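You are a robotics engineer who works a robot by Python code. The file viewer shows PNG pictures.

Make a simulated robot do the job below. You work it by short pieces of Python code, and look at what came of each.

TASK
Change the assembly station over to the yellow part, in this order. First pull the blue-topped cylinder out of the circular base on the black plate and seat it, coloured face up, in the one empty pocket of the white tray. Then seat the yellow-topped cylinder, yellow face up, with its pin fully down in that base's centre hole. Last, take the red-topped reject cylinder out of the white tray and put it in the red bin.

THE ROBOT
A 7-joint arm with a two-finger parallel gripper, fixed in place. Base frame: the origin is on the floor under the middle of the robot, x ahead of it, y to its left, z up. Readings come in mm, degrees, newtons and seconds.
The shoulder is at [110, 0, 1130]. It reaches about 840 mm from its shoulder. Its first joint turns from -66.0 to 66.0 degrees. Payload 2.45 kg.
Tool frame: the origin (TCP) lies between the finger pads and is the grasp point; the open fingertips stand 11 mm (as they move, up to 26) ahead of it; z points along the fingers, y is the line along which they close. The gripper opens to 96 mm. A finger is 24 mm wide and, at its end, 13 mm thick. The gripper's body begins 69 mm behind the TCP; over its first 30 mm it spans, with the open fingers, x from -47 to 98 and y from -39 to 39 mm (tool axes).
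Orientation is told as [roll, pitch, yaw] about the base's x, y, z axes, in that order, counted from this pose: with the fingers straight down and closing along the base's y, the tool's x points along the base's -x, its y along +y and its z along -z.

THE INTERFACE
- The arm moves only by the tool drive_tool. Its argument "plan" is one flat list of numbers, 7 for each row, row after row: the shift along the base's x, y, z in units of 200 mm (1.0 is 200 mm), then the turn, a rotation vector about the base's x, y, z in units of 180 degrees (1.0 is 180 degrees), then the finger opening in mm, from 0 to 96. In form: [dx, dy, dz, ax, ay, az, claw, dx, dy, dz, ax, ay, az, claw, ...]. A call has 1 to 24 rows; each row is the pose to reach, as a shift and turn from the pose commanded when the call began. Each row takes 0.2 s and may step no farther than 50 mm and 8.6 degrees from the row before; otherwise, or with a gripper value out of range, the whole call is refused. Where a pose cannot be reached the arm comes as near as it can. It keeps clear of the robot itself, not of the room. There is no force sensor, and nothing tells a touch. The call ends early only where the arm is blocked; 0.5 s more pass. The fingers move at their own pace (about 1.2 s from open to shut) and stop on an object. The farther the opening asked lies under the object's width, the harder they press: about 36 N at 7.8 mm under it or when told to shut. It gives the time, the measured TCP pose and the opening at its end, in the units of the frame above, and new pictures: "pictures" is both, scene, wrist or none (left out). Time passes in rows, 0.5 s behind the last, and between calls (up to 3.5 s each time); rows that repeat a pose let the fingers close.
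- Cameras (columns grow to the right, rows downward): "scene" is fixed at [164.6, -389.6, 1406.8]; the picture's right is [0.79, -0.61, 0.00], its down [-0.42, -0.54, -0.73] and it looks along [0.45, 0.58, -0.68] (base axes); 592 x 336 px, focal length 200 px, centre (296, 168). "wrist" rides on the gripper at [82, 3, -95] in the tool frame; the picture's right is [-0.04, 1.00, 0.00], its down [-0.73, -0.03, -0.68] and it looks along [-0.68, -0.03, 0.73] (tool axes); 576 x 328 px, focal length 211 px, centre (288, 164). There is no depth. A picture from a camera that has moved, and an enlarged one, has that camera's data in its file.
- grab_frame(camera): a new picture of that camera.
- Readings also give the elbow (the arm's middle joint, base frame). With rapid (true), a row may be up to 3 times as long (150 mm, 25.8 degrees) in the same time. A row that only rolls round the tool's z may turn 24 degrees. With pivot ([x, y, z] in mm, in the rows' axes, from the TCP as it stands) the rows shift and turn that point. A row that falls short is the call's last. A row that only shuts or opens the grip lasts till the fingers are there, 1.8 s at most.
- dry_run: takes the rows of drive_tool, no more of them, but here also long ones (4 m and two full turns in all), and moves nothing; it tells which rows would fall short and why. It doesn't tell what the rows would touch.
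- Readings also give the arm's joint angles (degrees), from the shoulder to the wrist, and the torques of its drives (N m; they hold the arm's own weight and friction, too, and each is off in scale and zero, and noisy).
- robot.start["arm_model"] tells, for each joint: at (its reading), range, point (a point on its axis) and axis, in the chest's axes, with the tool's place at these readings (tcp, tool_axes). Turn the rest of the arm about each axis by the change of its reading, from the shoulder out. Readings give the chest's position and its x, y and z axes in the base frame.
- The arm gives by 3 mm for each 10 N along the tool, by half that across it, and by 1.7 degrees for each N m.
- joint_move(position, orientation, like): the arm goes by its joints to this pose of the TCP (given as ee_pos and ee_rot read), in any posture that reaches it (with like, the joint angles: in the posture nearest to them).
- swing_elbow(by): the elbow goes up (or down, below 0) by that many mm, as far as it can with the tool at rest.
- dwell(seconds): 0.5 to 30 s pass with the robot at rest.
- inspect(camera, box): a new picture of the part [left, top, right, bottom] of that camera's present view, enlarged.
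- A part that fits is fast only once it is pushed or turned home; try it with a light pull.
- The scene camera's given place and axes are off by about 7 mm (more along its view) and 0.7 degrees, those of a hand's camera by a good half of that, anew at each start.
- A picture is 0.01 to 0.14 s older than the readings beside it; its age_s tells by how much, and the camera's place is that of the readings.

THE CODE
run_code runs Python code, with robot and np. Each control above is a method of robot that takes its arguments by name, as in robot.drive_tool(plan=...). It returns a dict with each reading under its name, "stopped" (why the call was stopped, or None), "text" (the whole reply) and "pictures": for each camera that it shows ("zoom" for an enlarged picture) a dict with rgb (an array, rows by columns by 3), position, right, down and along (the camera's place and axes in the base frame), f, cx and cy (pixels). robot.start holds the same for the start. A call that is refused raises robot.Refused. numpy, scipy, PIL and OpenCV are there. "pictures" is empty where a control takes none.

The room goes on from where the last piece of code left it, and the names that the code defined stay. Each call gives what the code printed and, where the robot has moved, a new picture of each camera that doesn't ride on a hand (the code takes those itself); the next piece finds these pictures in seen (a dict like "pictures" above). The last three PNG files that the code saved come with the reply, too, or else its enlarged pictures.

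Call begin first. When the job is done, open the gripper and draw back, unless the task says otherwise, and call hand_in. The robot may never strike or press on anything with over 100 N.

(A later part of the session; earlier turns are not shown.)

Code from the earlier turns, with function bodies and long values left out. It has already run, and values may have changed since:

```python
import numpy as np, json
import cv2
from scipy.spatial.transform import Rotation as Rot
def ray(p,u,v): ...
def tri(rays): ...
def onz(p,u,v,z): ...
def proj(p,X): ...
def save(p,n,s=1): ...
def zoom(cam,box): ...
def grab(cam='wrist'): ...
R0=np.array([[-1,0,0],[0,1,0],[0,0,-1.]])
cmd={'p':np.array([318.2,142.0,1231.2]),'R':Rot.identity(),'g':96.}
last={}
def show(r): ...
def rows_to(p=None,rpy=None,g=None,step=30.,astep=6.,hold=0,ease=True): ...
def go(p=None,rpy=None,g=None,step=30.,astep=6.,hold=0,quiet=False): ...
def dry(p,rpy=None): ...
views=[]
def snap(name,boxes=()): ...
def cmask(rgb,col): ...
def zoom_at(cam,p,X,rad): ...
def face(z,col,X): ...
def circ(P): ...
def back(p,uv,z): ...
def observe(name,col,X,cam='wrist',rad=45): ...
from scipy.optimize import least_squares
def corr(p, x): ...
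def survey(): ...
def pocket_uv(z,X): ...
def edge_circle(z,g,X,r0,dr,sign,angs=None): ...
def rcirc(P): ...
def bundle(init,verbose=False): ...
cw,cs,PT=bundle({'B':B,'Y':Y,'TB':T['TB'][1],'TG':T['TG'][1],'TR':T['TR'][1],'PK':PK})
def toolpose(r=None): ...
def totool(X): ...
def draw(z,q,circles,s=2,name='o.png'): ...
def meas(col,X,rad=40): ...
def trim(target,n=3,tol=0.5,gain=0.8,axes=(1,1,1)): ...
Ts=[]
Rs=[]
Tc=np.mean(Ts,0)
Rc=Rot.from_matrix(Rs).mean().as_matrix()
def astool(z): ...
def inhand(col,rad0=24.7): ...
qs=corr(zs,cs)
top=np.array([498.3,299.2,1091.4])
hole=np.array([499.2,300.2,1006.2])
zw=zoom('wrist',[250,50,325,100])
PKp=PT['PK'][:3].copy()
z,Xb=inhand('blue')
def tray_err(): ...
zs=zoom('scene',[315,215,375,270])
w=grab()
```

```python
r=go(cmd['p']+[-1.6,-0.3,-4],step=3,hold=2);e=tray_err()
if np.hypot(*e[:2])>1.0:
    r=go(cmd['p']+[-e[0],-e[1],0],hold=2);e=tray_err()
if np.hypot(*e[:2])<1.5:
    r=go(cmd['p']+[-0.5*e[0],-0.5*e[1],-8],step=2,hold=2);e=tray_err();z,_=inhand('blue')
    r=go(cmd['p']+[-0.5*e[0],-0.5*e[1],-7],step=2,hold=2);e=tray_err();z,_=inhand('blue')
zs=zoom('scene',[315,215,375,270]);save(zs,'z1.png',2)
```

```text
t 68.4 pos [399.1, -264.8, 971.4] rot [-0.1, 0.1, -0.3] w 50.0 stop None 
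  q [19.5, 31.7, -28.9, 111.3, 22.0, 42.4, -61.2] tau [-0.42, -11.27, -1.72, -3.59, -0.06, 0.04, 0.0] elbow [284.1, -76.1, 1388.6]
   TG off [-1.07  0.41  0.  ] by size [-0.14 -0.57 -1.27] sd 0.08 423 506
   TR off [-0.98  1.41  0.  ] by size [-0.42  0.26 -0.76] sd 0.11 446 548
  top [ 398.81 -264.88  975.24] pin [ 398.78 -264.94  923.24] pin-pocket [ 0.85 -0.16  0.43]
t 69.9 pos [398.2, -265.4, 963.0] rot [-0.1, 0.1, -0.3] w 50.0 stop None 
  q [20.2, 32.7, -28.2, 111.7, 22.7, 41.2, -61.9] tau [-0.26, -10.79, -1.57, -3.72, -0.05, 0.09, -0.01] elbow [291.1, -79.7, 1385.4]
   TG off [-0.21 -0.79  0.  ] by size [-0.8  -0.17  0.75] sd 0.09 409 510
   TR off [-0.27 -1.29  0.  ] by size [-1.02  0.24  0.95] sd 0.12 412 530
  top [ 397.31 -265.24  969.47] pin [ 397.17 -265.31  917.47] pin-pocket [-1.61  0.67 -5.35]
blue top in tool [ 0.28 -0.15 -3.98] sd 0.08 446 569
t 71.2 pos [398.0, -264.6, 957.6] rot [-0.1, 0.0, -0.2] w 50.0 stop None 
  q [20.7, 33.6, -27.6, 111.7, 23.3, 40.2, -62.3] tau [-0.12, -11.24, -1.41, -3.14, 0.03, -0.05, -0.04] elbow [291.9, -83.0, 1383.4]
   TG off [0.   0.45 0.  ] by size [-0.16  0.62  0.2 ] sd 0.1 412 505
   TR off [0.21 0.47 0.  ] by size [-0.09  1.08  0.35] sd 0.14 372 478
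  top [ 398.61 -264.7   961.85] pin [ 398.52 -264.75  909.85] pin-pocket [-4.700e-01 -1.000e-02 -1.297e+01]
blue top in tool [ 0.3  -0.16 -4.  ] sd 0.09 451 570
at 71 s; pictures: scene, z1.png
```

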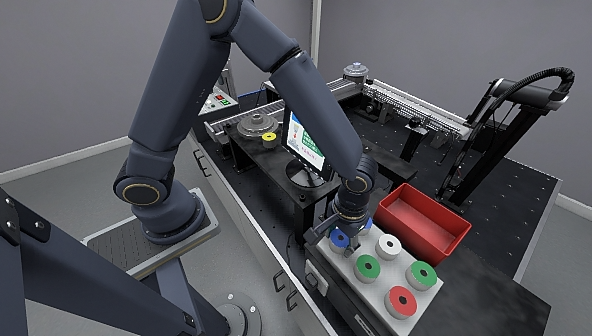

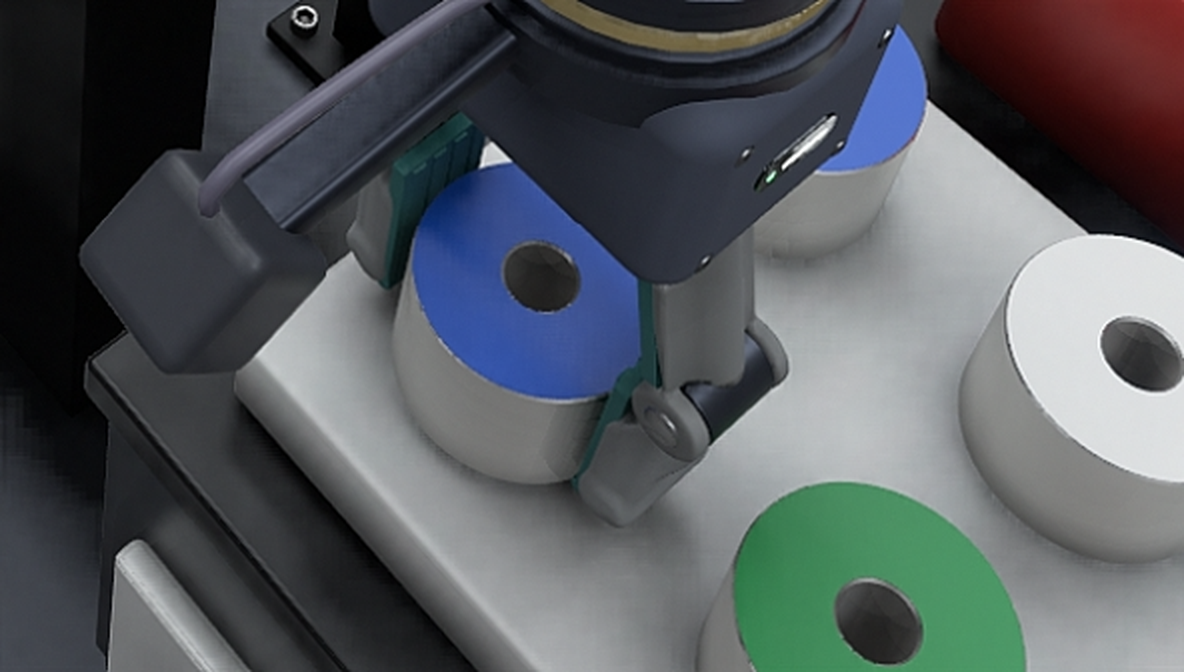

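```python
r=go(cmd['p']+[0.2,0,-5],step=1.5,hold=2);e=tray_err();z,_=inhand('blue');print(cmd['p'])
zs=zoom('scene',[315,215,375,270]);save(zs,'z1.png',2)
```

```text
t 72.5 pos [399.1, -265.4, 953.7] rot [-0.2, 0.0, -0.3] w 50.0 stop None 
  q [21.0, 34.2, -27.2, 111.8, 23.6, 39.6, -62.5] tau [-0.08, -10.25, -1.35, -2.94, 0.04, -0.01, -0.09] elbow [293.3, -86.6, 1382.8]
   TG off [ 0.98 -0.02  0.  ] by size [0.21 0.78 0.87] sd 0.09 418 504
   TR off [ 1.1  -0.73  0.  ] by size [-0.01  1.53  1.25] sd 0.13 337 447
  top [ 399.45 -264.72  958.09] pin [ 399.45 -264.86  906.09] pin-pocket [ -0.53   0.35 -16.73]
blue top in tool [ 0.3  -0.16 -4.  ] sd 0.09 432 572
[ 398.2749777  -264.23945167  953.5       ]
at 73 s; pictures: scene, z1.png
```

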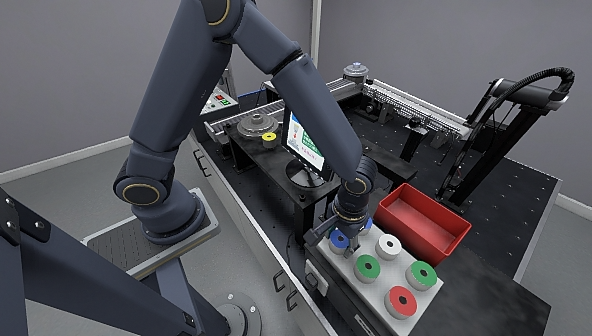

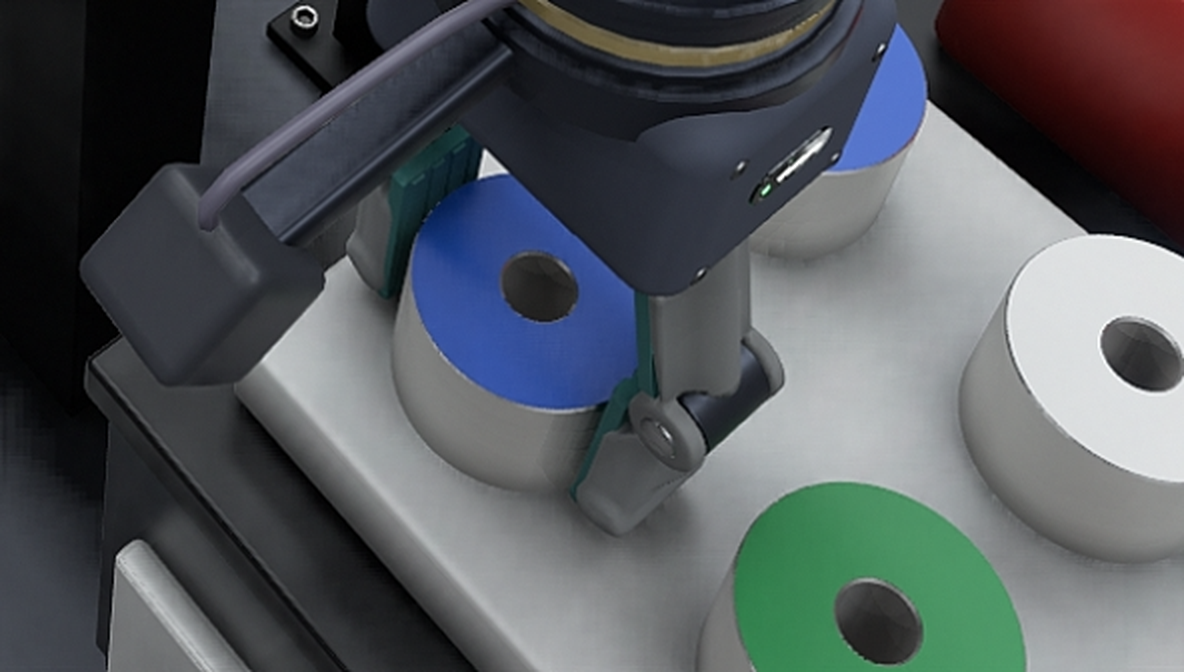

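```python
r=go(cmd['p']+[0,0,-1.5],hold=2);e=tray_err()
r=go(g=62,hold=4)
z,_=inhand('blue')
r=go(cmd['p']+[0,0,40],step=8,quiet=True)
r=go(cmd['p']+[0,0,50],step=25,hold=2)
p=corr(grab(),cw)
for n,col,X in (('new','blue',np.array([399,-265.2,958.])),('TG','green',PT['TG'][:3]),('TB','blue',PT['TB'][:3])):
    meas(col,X)
save(p,'w1.png',2)
zs=zoom('scene',[310,205,450,325]);save(zs,'z1.png',2)
```

```text
t 73.2 pos [399.1, -265.4, 953.7] rot [-0.2, 0.0, -0.2] w 50.0 stop None 
  q [21.0, 34.2, -27.2, 111.7, 23.7, 39.6, -62.5] tau [0.02, -9.48, -1.06, -2.82, 0.05, 0.01, -0.03] elbow [293.3, -86.6, 1382.8]
   TG off [ 0.98 -0.05  0.  ] by size [0.24 0.72 0.84] sd 0.09 423 504
   TR off [ 1.03 -0.66  0.  ] by size [0.14 1.17 1.02] sd 0.13 340 448
  top [ 399.48 -264.78  958.11] pin [ 399.49 -264.91  906.11] pin-pocket [ -0.49   0.33 -16.7 ]
t 74.8 pos [400.0, -264.6, 951.7] rot [-0.2, 0.0, -0.2] w 62.6 stop None 
  q [21.1, 34.4, -27.0, 111.8, 23.8, 39.3, -62.7] tau [-0.32, -10.62, -1.47, -3.01, -0.02, 0.03, -0.02] elbow [291.8, -82.9, 1382.3]
blue top in tool [ 0.31 -0.21 -6.  ] sd 0.08 495 576
t 77.1 pos [398.8, -264.1, 1041.4] rot [-0.2, 0.0, -0.3] w 62.6 stop None 
  q [16.6, 23.7, -32.2, 107.7, 15.5, 52.9, -55.9] tau [-0.46, -9.71, -1.23, -4.12, -0.13, 0.1, 0.03] elbow [251.1, -53.7, 1413.0]
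blue c [ 398.14 -266.23] r 24.59 sd 0.07 n 530 566 tool [ 0.65 -1.84 83.41]
green c [ 398.24 -346.2 ] r 24.47 sd 0.07 n 532 566 tool [  0.13 -81.81  83.83]
blue c [ 478.71 -266.32] r 24.66 sd 0.07 n 462 507 tool [-79.92  -1.51  83.42]
at 77 s; pictures: scene, w1.png, z1.png
```

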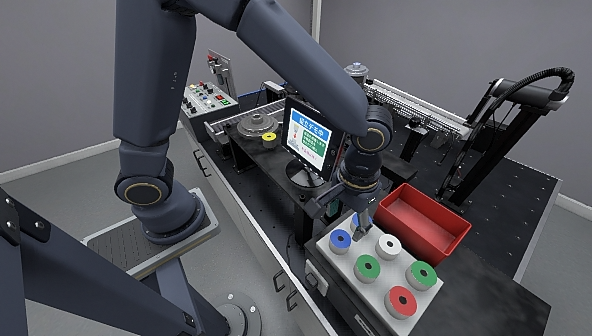

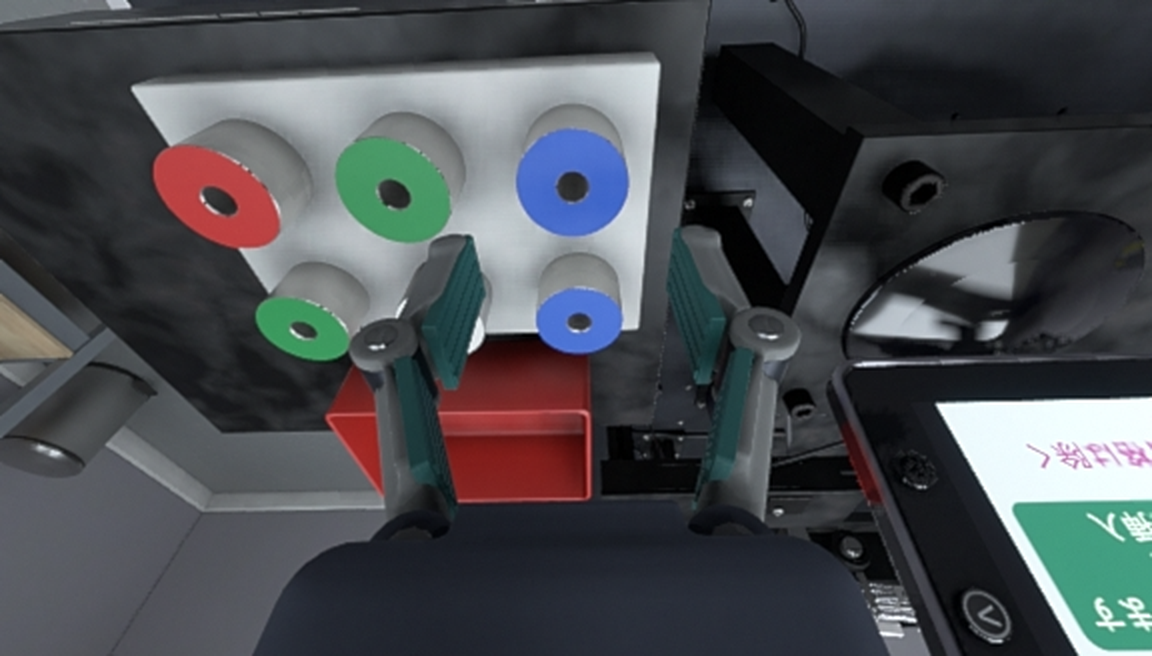

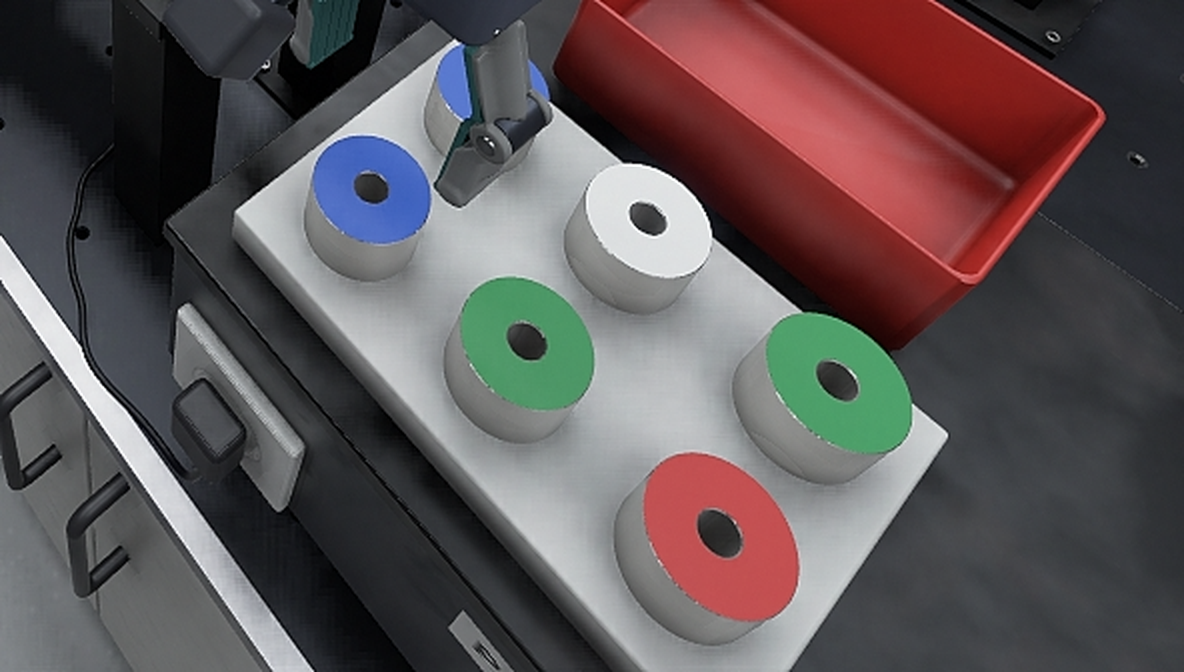

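```python
go([380,-280,1130],quiet=True)
go([360,-280,1240],quiet=True)
zs=zoom('scene',[230,40,440,220]);save(zs,'z2.png',2)
go([370,150,1240],step=40,quiet=True)
r=go([380,160,1130],hold=2)
Wa=corr(grab(),cw);save(Wa,'w1.png',2)
go([420,260,1130],quiet=True)
r=go([530,300,1090],hold=2)
p=corr(grab(),cw);zh=corr(zoom_at('wrist',p,hole,30),cw);draw(zh,zh,[(hole,25,(255,0,0)),(hole,16.5,(0,255,0))],2,'o.png');
```

```text
t 83.9 pos [379.9, 158.2, 1130.7] rot [-0.1, -0.1, -0.2] w 62.6 stop None 
  q [-16.3, 1.0, 14.6, 114.8, -0.4, 64.3, 31.1] tau [0.02, -6.96, -0.01, -4.22, 0.07, -0.01, -0.06] elbow [139.2, 17.0, 1454.9]
t 86.6 pos [530.8, 298.5, 1089.4] rot [-0.1, 0.1, -0.2] w 62.6 stop None 
  q [-28.3, 39.2, 12.5, 67.9, -8.2, 74.0, 40.5] tau [-0.25, -14.21, 0.82, -4.43, -0.05, -0.04, 0.0] elbow [305.3, 111.2, 1363.5]
at 87 s; pictures: scene, z2.png, w1.png, o.png
```

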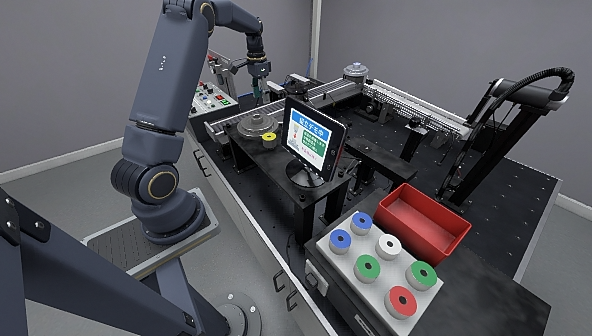

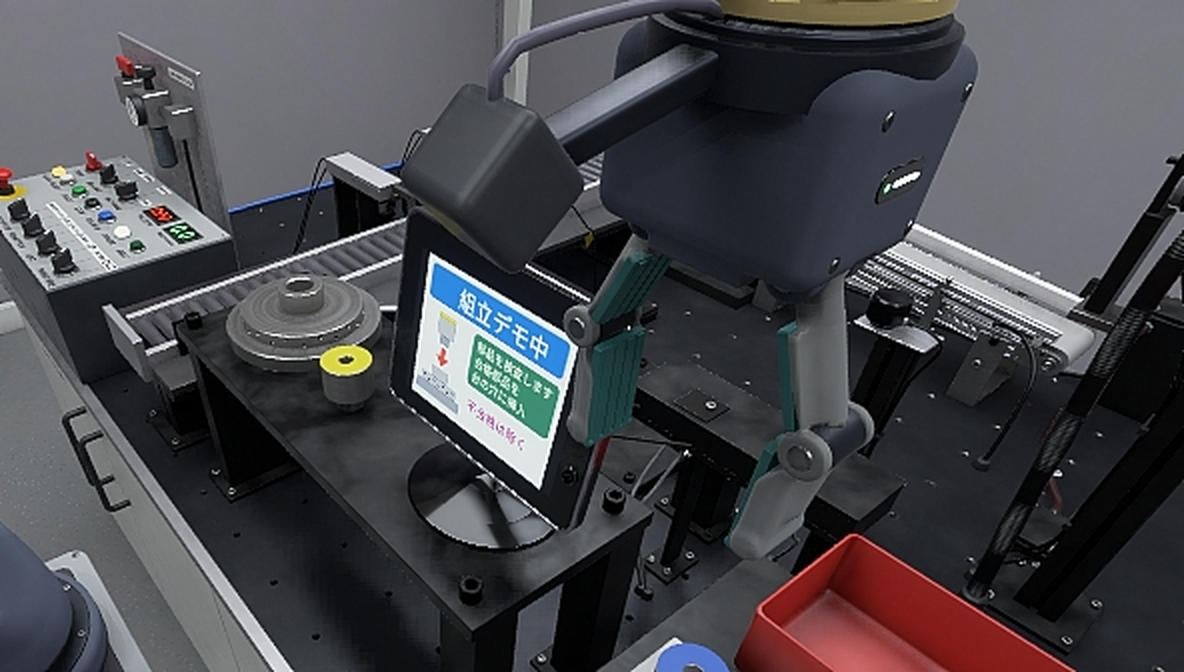

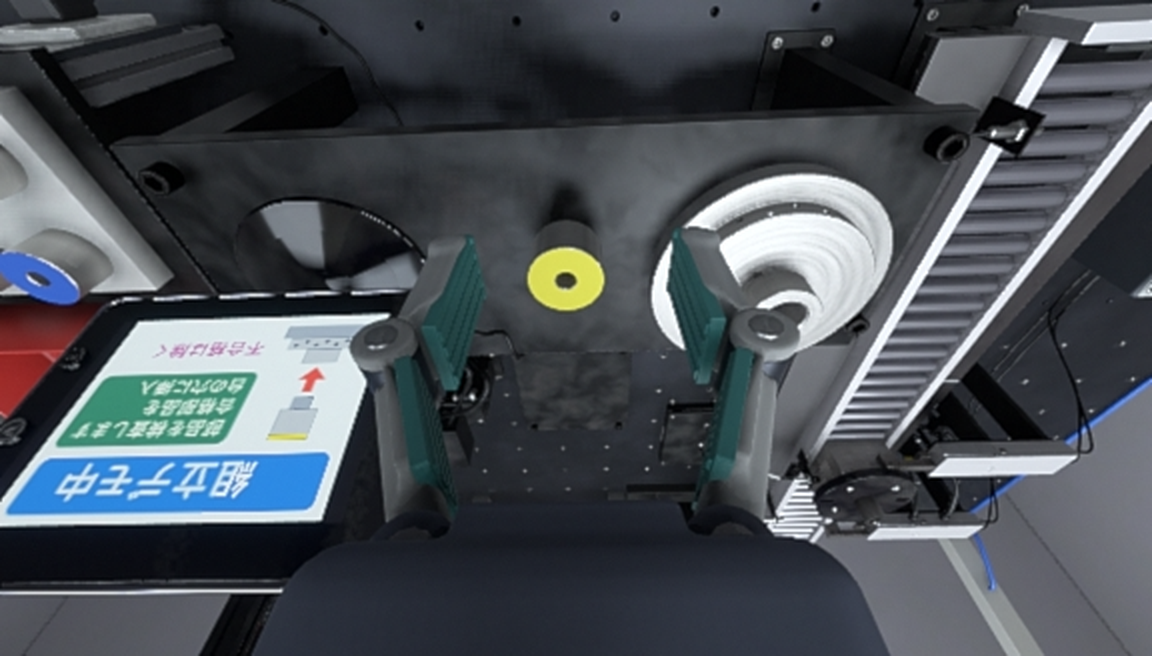

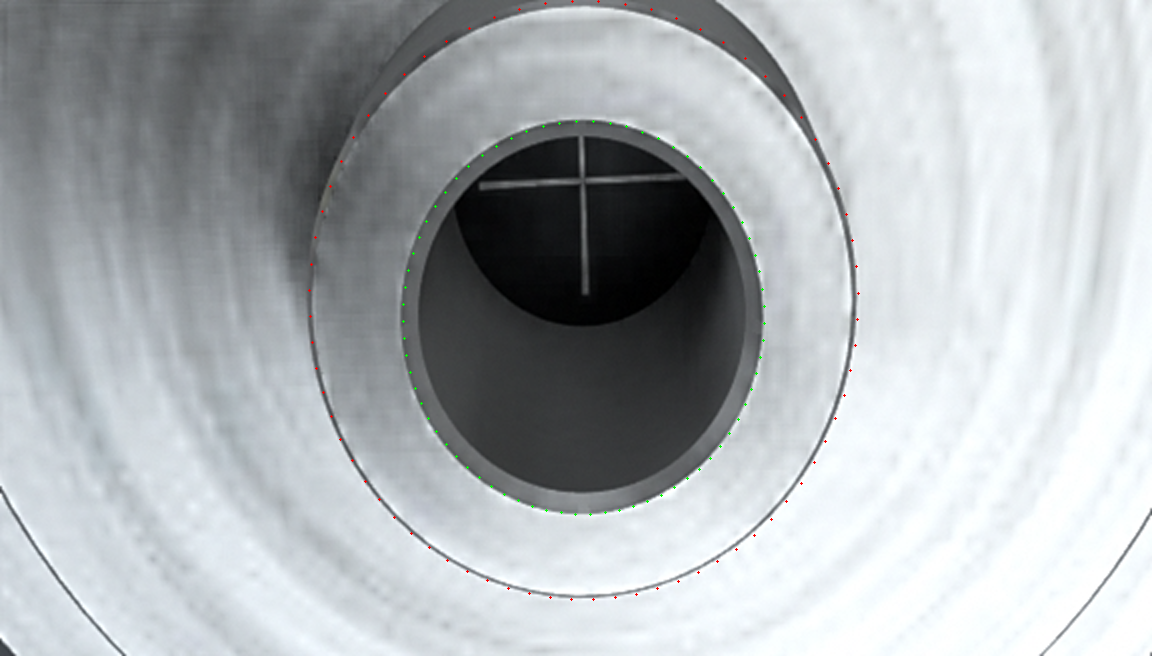

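```python
g=cv2.GaussianBlur(cv2.cvtColor(zh['rgb'],cv2.COLOR_RGB2GRAY),(0,0),1.0).astype(np.float32)
uv=edge_circle(zh,g,hole,16.5,1.2,+1);c,rr,s,k=rcirc(back(zh,uv,hole[2]));print('hole',c,rr,s,k.sum())
r=go([420,235,1130],hold=2)
Wb=corr(grab(),cw);save(Wb,'w1.png',2)
zs=corr(zoom('scene',[255,85,355,185]),cs);save(zs,'z1.png',2)
meas('yellow',PT['Y'][:3]);
```

```text
hole [499.11563756 300.00255263] 16.548612031519827 0.03240966270564079 162
t 88.1 pos [419.1, 234.3, 1129.9] rot [0.0, -0.1, -0.1] w 62.6 stop None 
  q [-25.3, 13.9, 14.2, 99.3, -3.7, 67.2, 40.7] tau [-0.59, -8.72, 0.49, -4.73, -0.02, 0.11, -0.02] elbow [200.9, 47.4, 1439.4]
yellow c [463.41 150.29] r 24.59 sd 0.27 n 421 669 tool [-44.23 -83.93 128.45]
at 88 s; pictures: scene, w1.png, z1.png
```

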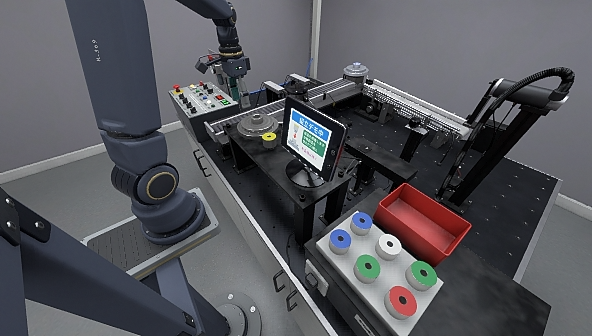

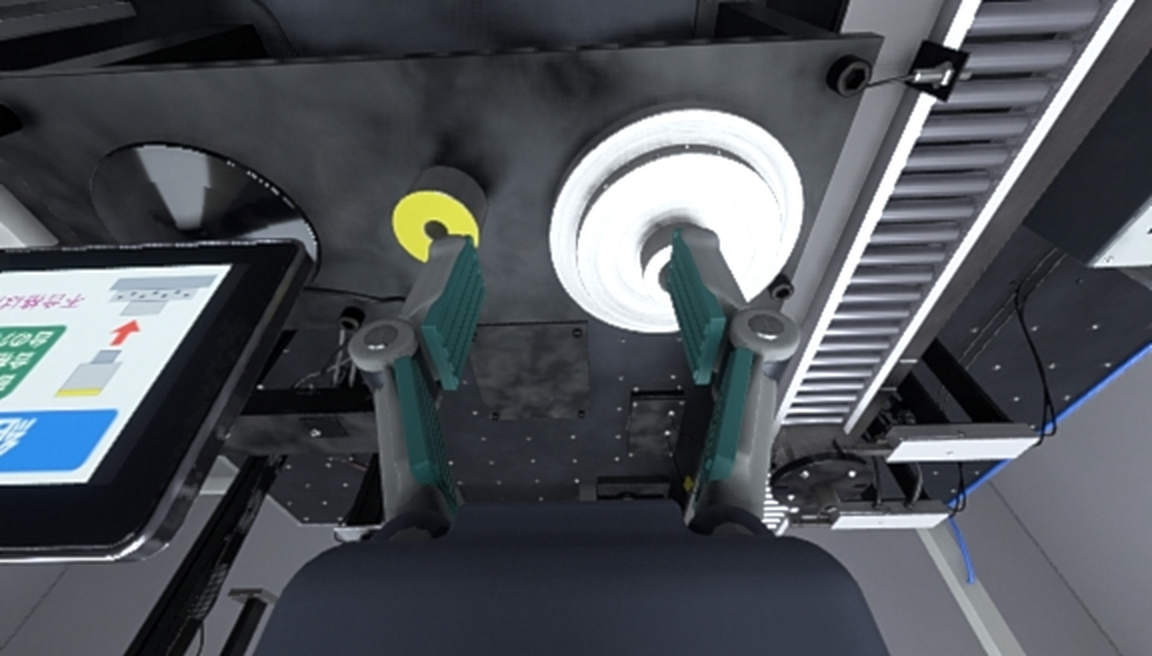

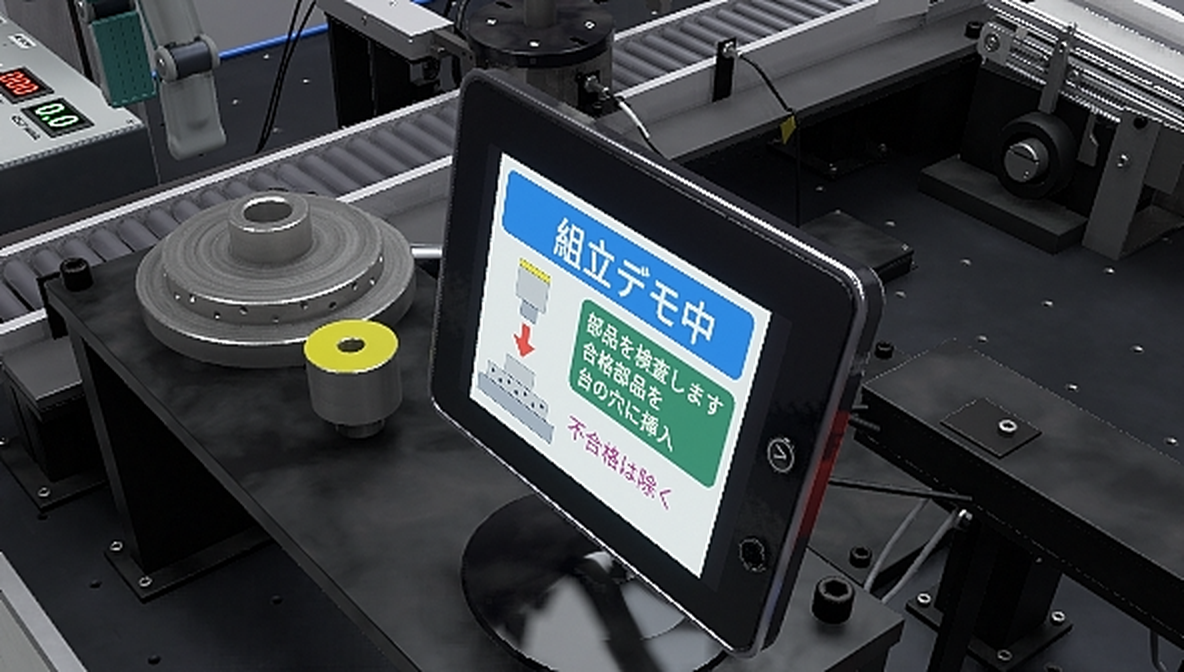

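```python
a,e=tri([ray(Wb,232/2,264/2),ray(zs,470/2,396/2)]);print('screen BL',a,e)
b,e=tri([ray(Wb,87/2,484/2),ray(zs,502/2,152/2)]);print('screen TL',b,e)
c,e=tri([ray(Wb,298/2,246/2),ray(zs,432/2,398/2)]);print('corner BL',c,e)
d,e=tri([ray(Wb,140/2,540/2),ray(zs,464/2,82/2)]);print('corner TL',d,e)
Yp=PT['Y'][:3].copy()
go([440,185,1110],g=66,quiet=True)
r=go([Yp[0],Yp[1]+8,1060],step=15,hold=2)
z,c,rr=meas('yellow',Yp)
save(grab(),'w1.png',2)
zs=corr(zoom('scene',[220,30,340,160]),cs);save(zs,'z1.png',2)
```

```text
screen BL [ 464.64616895   41.84253581 1028.59582214] [0.6, 0.6]
screen TL [ 486.32021401   42.18796823 1145.6107553 ] [0.27, 0.27]
corner BL [ 463.35892183   71.71213161 1011.97760205] [0.47, 0.47]
corner TL [ 490.86340599   74.73878624 1164.51184457] [0.96, 0.96]
t 90.7 pos [464.1, 156.7, 1061.0] rot [0.0, 0.0, -0.2] w 66.6 stop None 
  q [-16.0, 18.7, 9.6, 107.0, -3.8, 54.6, 27.4] tau [-0.5, -9.28, 0.39, -3.85, -0.07, -0.04, 0.01] elbow [233.6, 39.4, 1427.9]
yellow c [464.66 149.78] r 24.67 sd 0.07 n 536 550 tool [-0.58 -6.91 59.47]
at 91 s; pictures: scene, w1.png, z1.png
```

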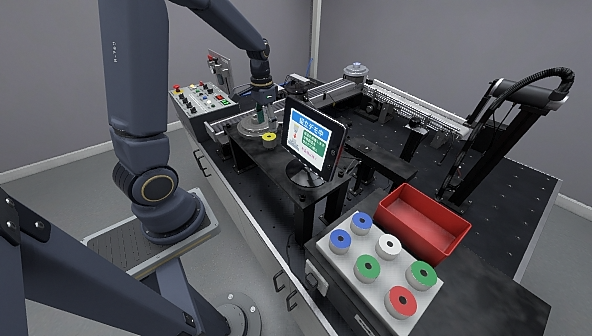

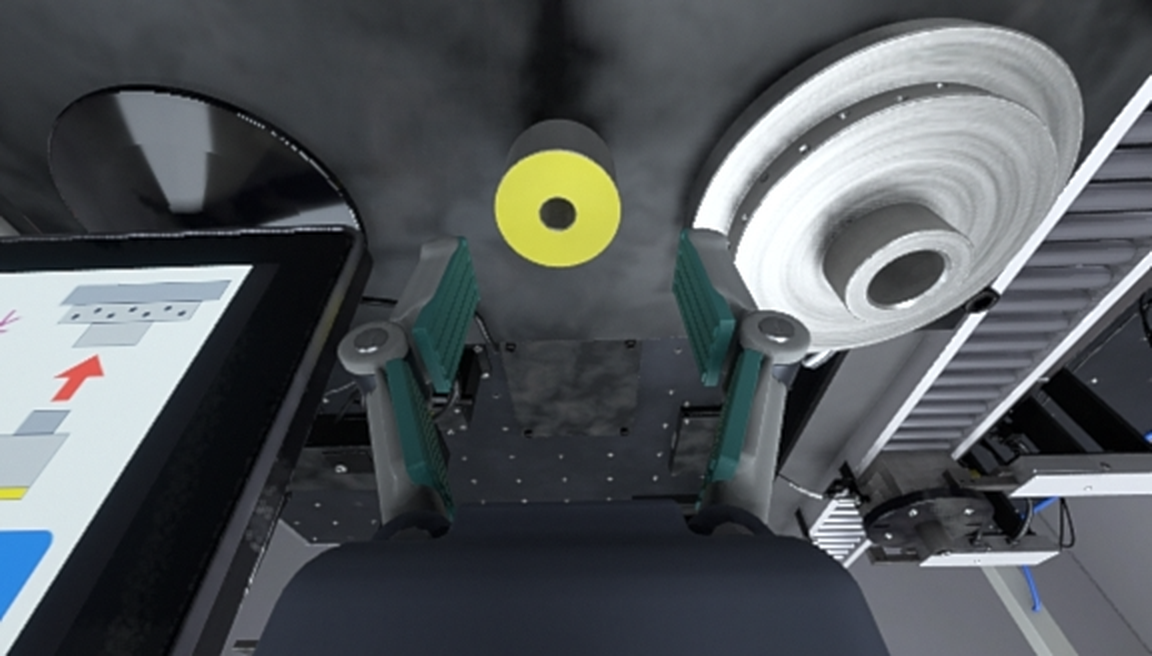

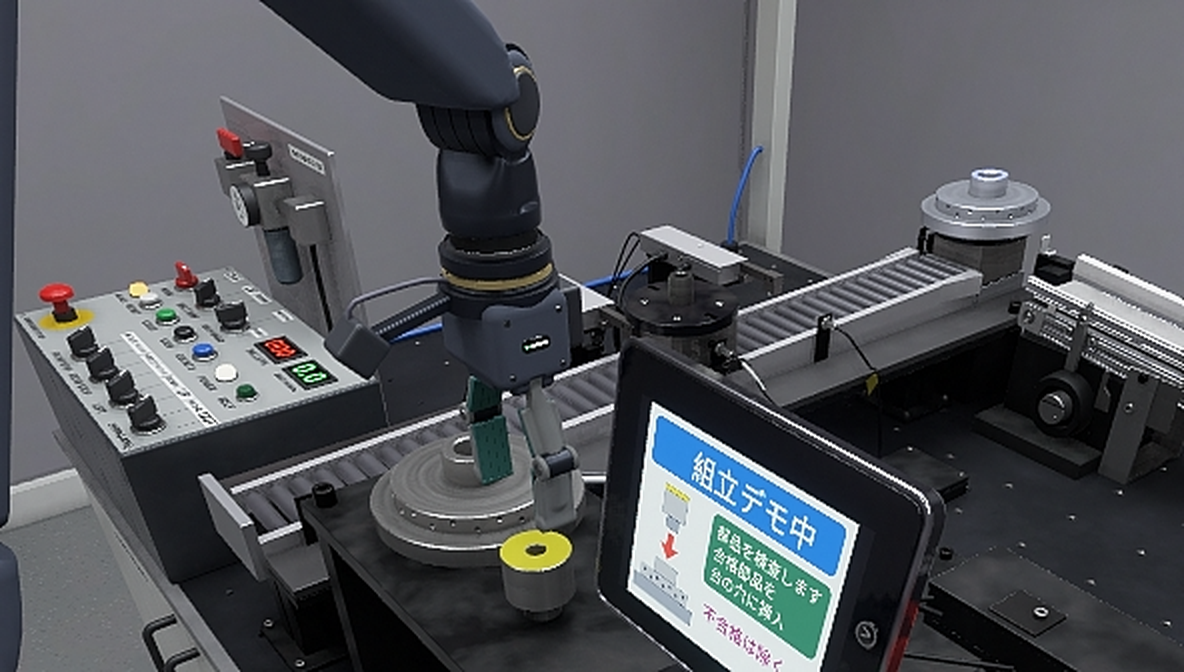

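```python
r=go([Yp[0],Yp[1]+0.5,1035],step=10,hold=2)
z,c,rr=meas('yellow',Yp)
r=go([Yp[0],Yp[1]+0.5,998],step=8,hold=2)
for i in range(4):
    z,Xy=inhand('yellow')
    d=np.array([-(Xy[0]-0.3),Xy[1]+0.15,-(Xy[2]+4.0)])
    if np.abs(d).max()<0.5:break
    assert np.abs(d).max()<5
    go(cmd['p']+0.7*d,hold=2)
save(z,'z0.png',2);save(grab(),'w1.png',2)
```

```text
t 91.8 pos [464.8, 150.0, 1035.7] rot [0.0, 0.0, -0.1] w 66.6 stop None 
  q [-15.5, 20.7, 9.1, 109.6, -4.2, 50.0, 26.9] tau [-0.3, -10.03, 0.57, -3.94, -0.03, 0.08, 0.01] elbow [241.4, 41.3, 1423.8]
yellow c [463.31 149.75] r 24.69 sd 0.07 n 501 543 tool [ 1.49 -0.25 34.17]
t 93.3 pos [464.2, 149.6, 997.6] rot [-0.1, 0.0, -0.1] w 66.6 stop None 
  q [-16.0, 24.8, 8.5, 112.1, -5.2, 43.5, 27.6] tau [-0.22, -10.65, 0.66, -3.4, 0.04, 0.05, -0.03] elbow [264.7, 44.3, 1412.5]
yellow top in tool [-0.48  0.53 -3.96] sd 0.08 527 567
t 94.0 pos [464.6, 150.0, 998.1] rot [0.0, 0.0, -0.1] w 66.6 stop None 
  q [-16.1, 24.9, 8.5, 111.9, -5.3, 43.6, 27.7] tau [-0.21, -10.24, 0.58, -3.49, 0.0, 0.01, -0.02] elbow [264.7, 44.3, 1412.5]
yellow top in tool [ 0.1 -0.3 -3.9] sd 0.07 525 569
at 94 s; pictures: scene, z0.png, w1.png
```

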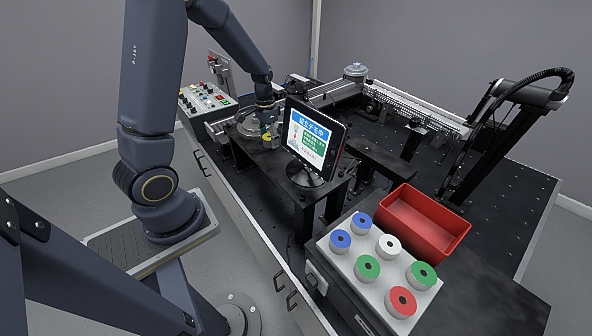

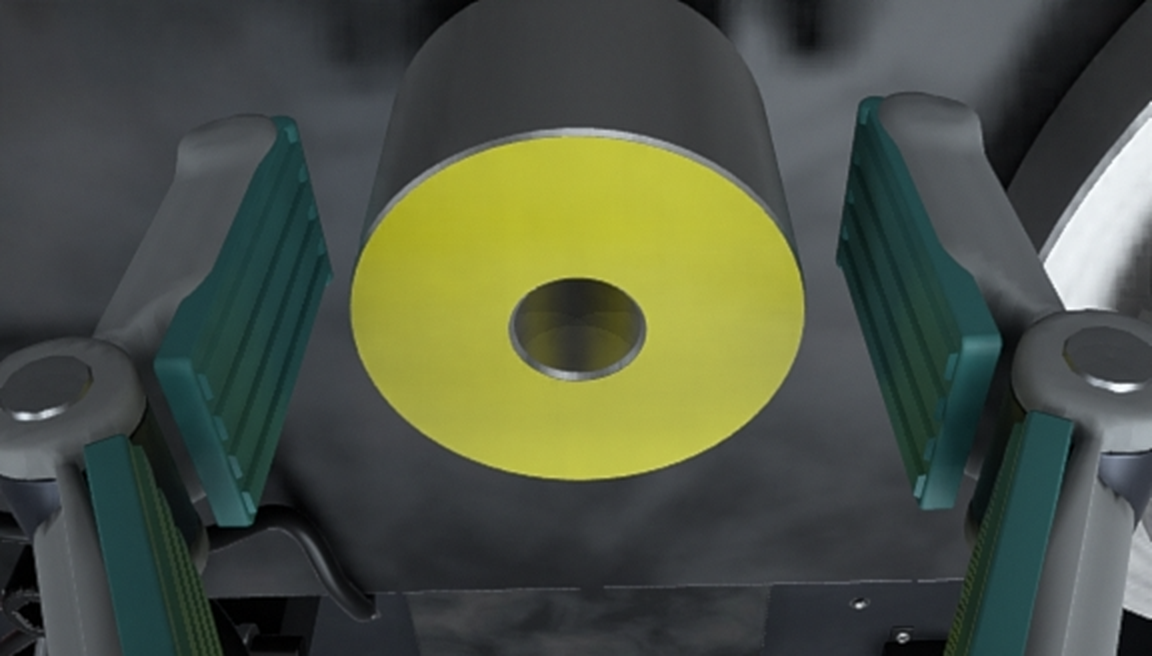

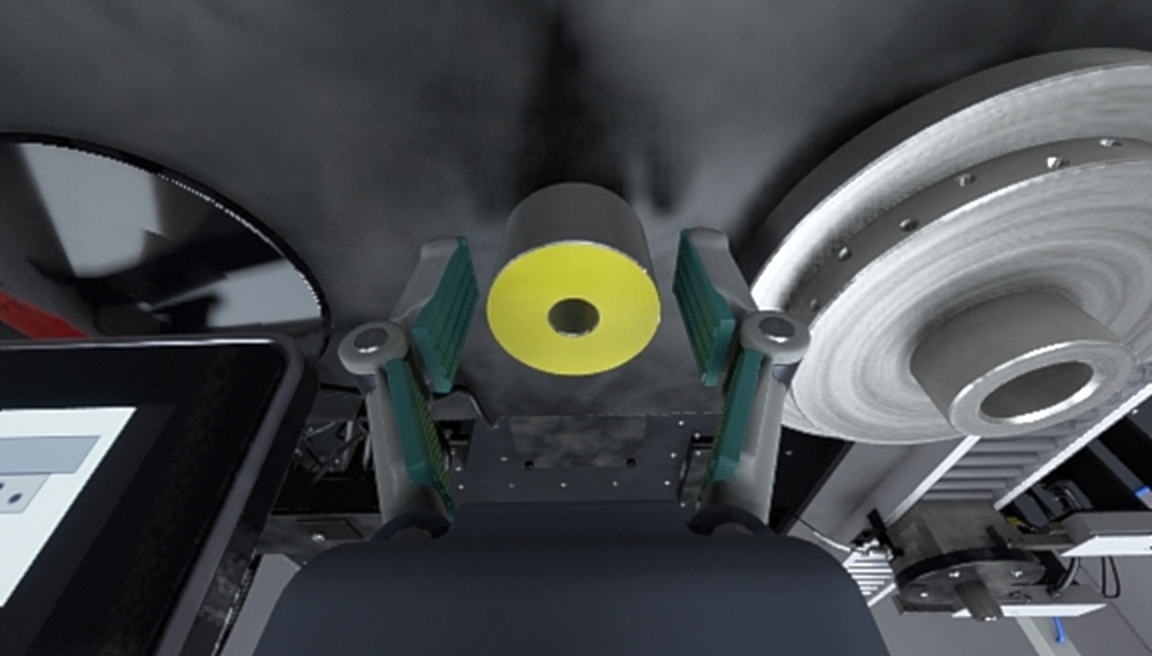

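```python
go(g=55,hold=1,quiet=True)
r=go(g=38,hold=4)
z,Xy=inhand('yellow')
r=go(cmd['p']+[0,0,12],step=4,quiet=True)
r=go(cmd['p']+[0,6,85],step=15,hold=1)
z,Xy=inhand('yellow')
if abs(last['gripper_width']-50)<2 and abs(Xy[2]+4)<2:
    r=go([499.2,301.5,1095],step=20,hold=2)
    z,Xy=inhand('yellow')
save(grab(),'w1.png',2)
zs=zoom('scene',[235,85,275,130]);save(zs,'z1.png',2)
```

```text
t 97.2 pos [464.6, 150.0, 998.2] rot [-0.1, 0.0, -0.1] w 50.0 stop None 
  q [-16.1, 24.9, 8.5, 111.9, -5.3, 43.6, 27.7] tau [-0.32, -10.06, 0.53, -3.43, 0.0, 0.03, -0.02] elbow [264.7, 44.3, 1412.5]
yellow top in tool [ 0.14 -0.14 -3.9 ] sd 0.08 510 569
t 99.8 pos [465.2, 156.4, 1094.5] rot [0.0, 0.0, -0.1] w 50.0 stop None 
  q [-15.8, 15.9, 9.6, 103.6, -3.0, 60.7, 26.6] tau [-0.55, -10.19, 0.66, -4.92, -0.01, 0.04, 0.02] elbow [218.7, 35.5, 1433.0]
yellow top in tool [ 0.03 -0.14 -3.72] sd 0.09 510 569
t 101.8 pos [499.6, 301.1, 1093.7] rot [-0.1, 0.0, -0.1] w 50.0 stop None 
  q [-30.5, 34.2, 11.5, 75.6, -6.9, 70.9, 42.5] tau [-0.18, -14.5, 1.11, -4.8, 0.06, -0.05, -0.03] elbow [284.2, 109.2, 1384.0]
yellow top in tool [ 0.06 -0.15 -3.75] sd 0.08 521 569
at 102 s; pictures: scene, w1.png, z1.png
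```

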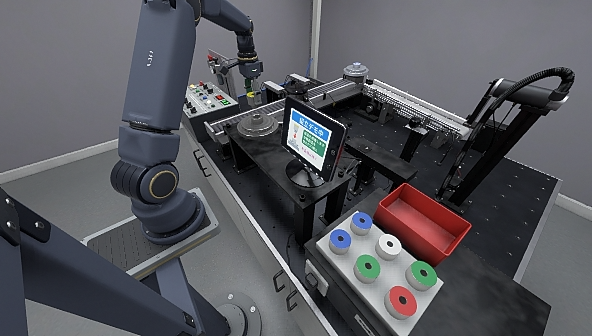

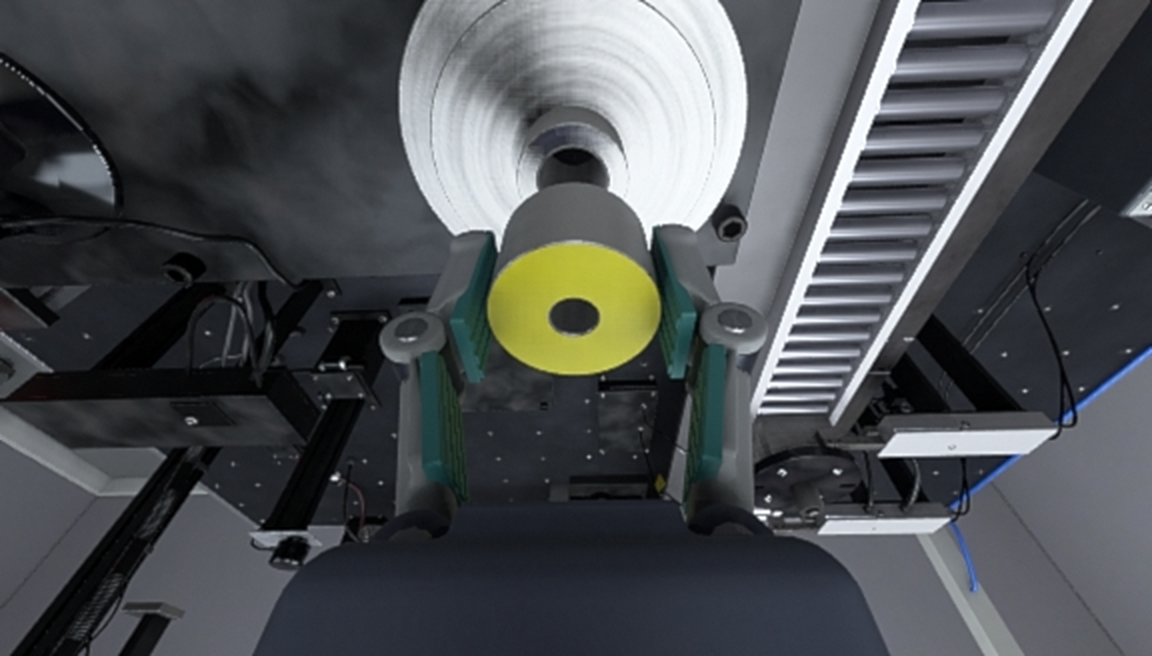

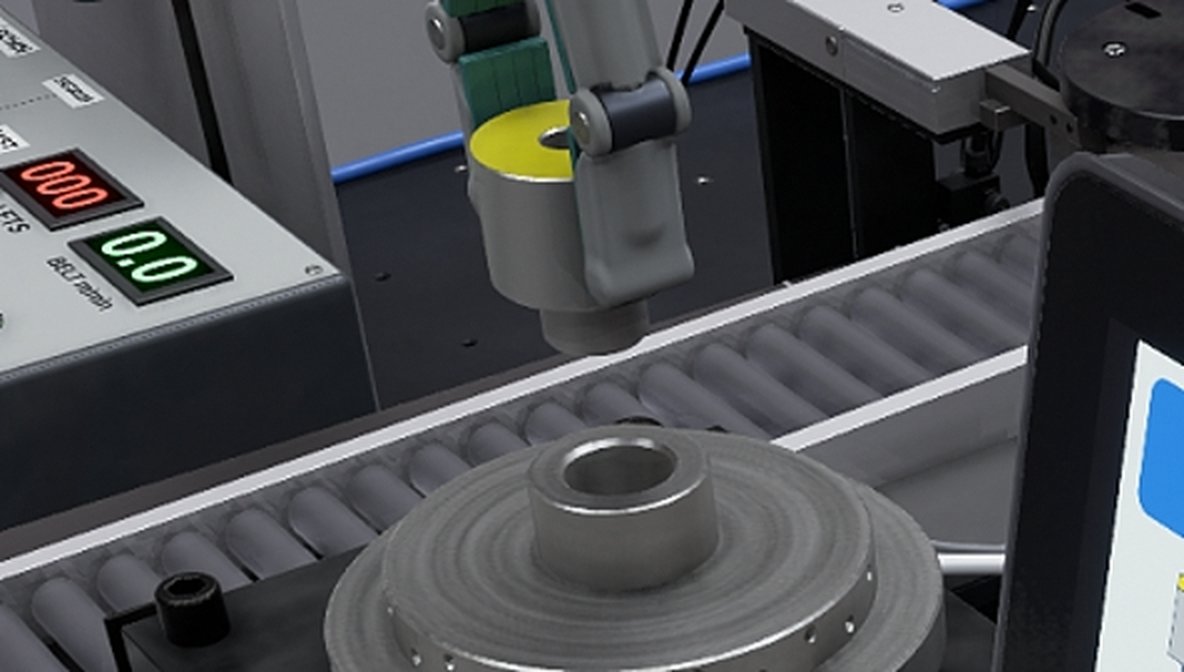

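```python
def gray(z): return cv2.GaussianBlur(cv2.cvtColor(z['rgb'],cv2.COLOR_RGB2GRAY),(0,0),1.0).astype(np.float32)
def t2w():
    w=grab();p=corr(w,cw);q=astool(w)
    M=np.array([p['right'],p['down'],p['along']]).T;Mt=np.array([q['right'],q['down'],q['along']]).T
    return p,(lambda Xt:p['position']+M@Mt.T@(np.array(Xt)-q['position']))
def hole_err(a0=100,a1=260,name=None):
    p,f=t2w();z=corr(zoom_at('wrist',p,hole-[8,0,0],24),cw);g=gray(z)
    uv=edge_circle(z,g,hole,16.5,2.0,+1,np.linspace(a0,a1,90));P=back(z,uv,hole[2])
    c,r,s,k=rcirc(P)
    cf=least_squares(lambda c:np.linalg.norm(P[k,:2]-c,axis=1)-16.55,c).x
    pin=f(Xy+[0,0,52]);top=f(Xy)
    print('hole',c.round(2),round(r,2),round(s,2),k.sum(),'fixed r',cf.round(2),'pin',pin.round(2),'top',top.round(2),'err',(pin[:2]-cf).round(2))
    if name:
        im=draw(z,z,[(np.r_[cf,hole[2]],16.55,(0,255,0)),(np.r_[cf,hole[2]],25,(255,0,0))],2,name)
    return pin-np.r_[cf,hole[2]]
e=hole_err()
# big rings of the base as a second reference
p,f=t2w();zb=corr(zoom('wrist',[170,0,410,137]),cw);g=gray(zb)
draw(zb,zb,[(hole-[0,0,24],70,(255,0,0)),(hole-[0,0,42],85,(0,255,0))],2,'o2.png')
r=go(cmd['p']+[-e[0],-e[1],-20],step=7,hold=2)
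e=hole_err(125,235,'o.png')
```

```text
hole [501.86 299.59] 17.31 0.16 65 fixed r [500.98 299.62] pin [ 499.88  300.49 1046.31] top [ 499.85  300.64 1098.31] err [-1.1   0.87]
t 102.9 pos [499.8, 299.8, 1073.8] rot [-0.1, 0.0, -0.1] w 50.0 stop None 
  q [-30.4, 35.1, 11.3, 77.8, -7.1, 67.7, 42.5] tau [-0.38, -14.0, 1.03, -5.16, 0.01, 0.08, -0.02] elbow [286.8, 112.4, 1378.2]
hole [497.77 301.01] 14.91 0.02 89 fixed r [499.67 301.11] pin [ 499.48  300.62 1025.88] top [ 499.52  300.67 1077.88] err [-0.2  -0.49]
at 103 s; pictures: scene, o2.png, o.png
```

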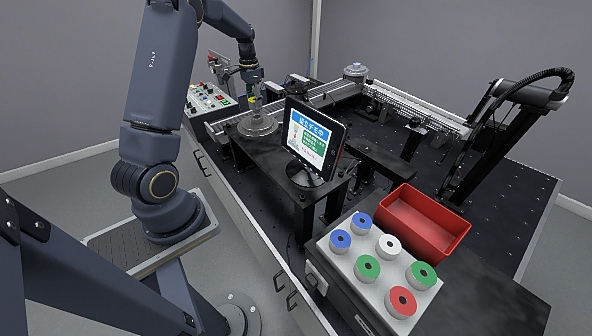

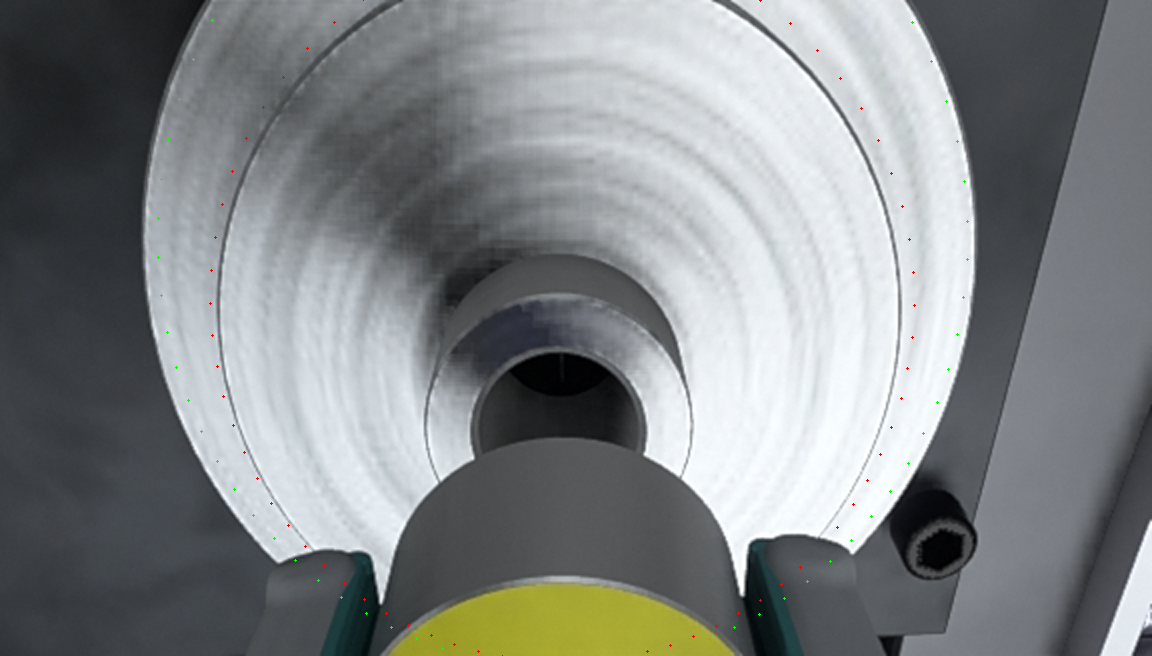

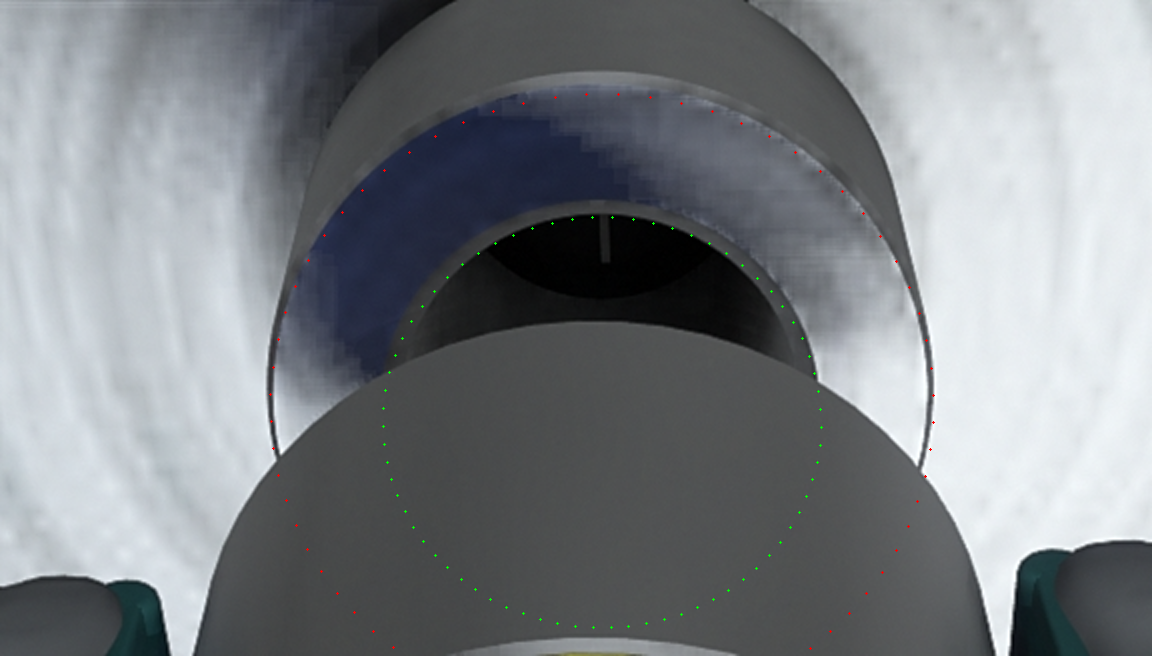

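```python
bore=hole-[0,0,1.5]
def bore_fit(p,a0=125,a1=235):
    z=corr(zoom_at('wrist',p,hole-[8,0,0],24),cw);g=gray(z)
    uv=edge_circle(z,g,bore,15,2.0,+1,np.linspace(a0,a1,90));P=back(z,uv,bore[2])
    c,r,s,k=rcirc(P)
    cf=least_squares(lambda c:np.linalg.norm(P[k,:2]-c,axis=1)-15.03,c).x
    print('bore',c.round(2),round(r,2),round(s,2),k.sum(),'fixed',cf.round(2));return cf,z
def rim_uv(zr,r0,dr=5):
    zb=corr(zoom('wrist',[150,0,426,157]),cw);g=gray(zb);X=np.r_[hole[:2],zr]
    an=np.arange(0,360,1.);P=X+r0*np.c_[np.cos(np.radians(an)),np.sin(np.radians(an)),0*an];q=proj(zb,P);qq=proj(p,P)
    ok=(q[:,1]>12)&(q[:,0]>12)&(q[:,0]<564)&(qq[:,1]<108)
    return zb,edge_circle(zb,g,X,r0,dr,-1,an[ok])
p,f=t2w();cf,z=bore_fit(p);pin=f(Xy+[0,0,52]);print('pin',pin,pin[:2]-cf)
zb,uv=rim_uv(966,87)
for zr in (960,964,966,968,972):
    c,r_,s,k=rcirc(back(zb,uv,zr));print(zr,c.round(2),round(r_,2),round(s,2),k.sum(),len(k))
draw(z,z,[(np.r_[cf,bore[2]],15.03,(0,255,0)),(np.r_[cf,hole[2]],16.55,(255,255,0)),(np.r_[cf,hole[2]],24.2,(255,0,0))],2,'o.png');
```

```text
bore [498.48 300.99] 15.03 0.02 90 fixed [498.48 300.99]
pin [ 499.4751802   300.61722027 1025.88275386] [ 0.9979223  -0.36892293]
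960 [501.23 300.91] 89.18 0.07 110 122
964 [499.65 300.98] 87.48 0.06 110 122
966 [498.87 301.01] 86.63 0.06 110 122
968 [498.08 301.05] 85.78 0.06 110 122
972 [496.5  301.12] 84.07 0.06 112 122
at 103 s; pictures: o.png
```

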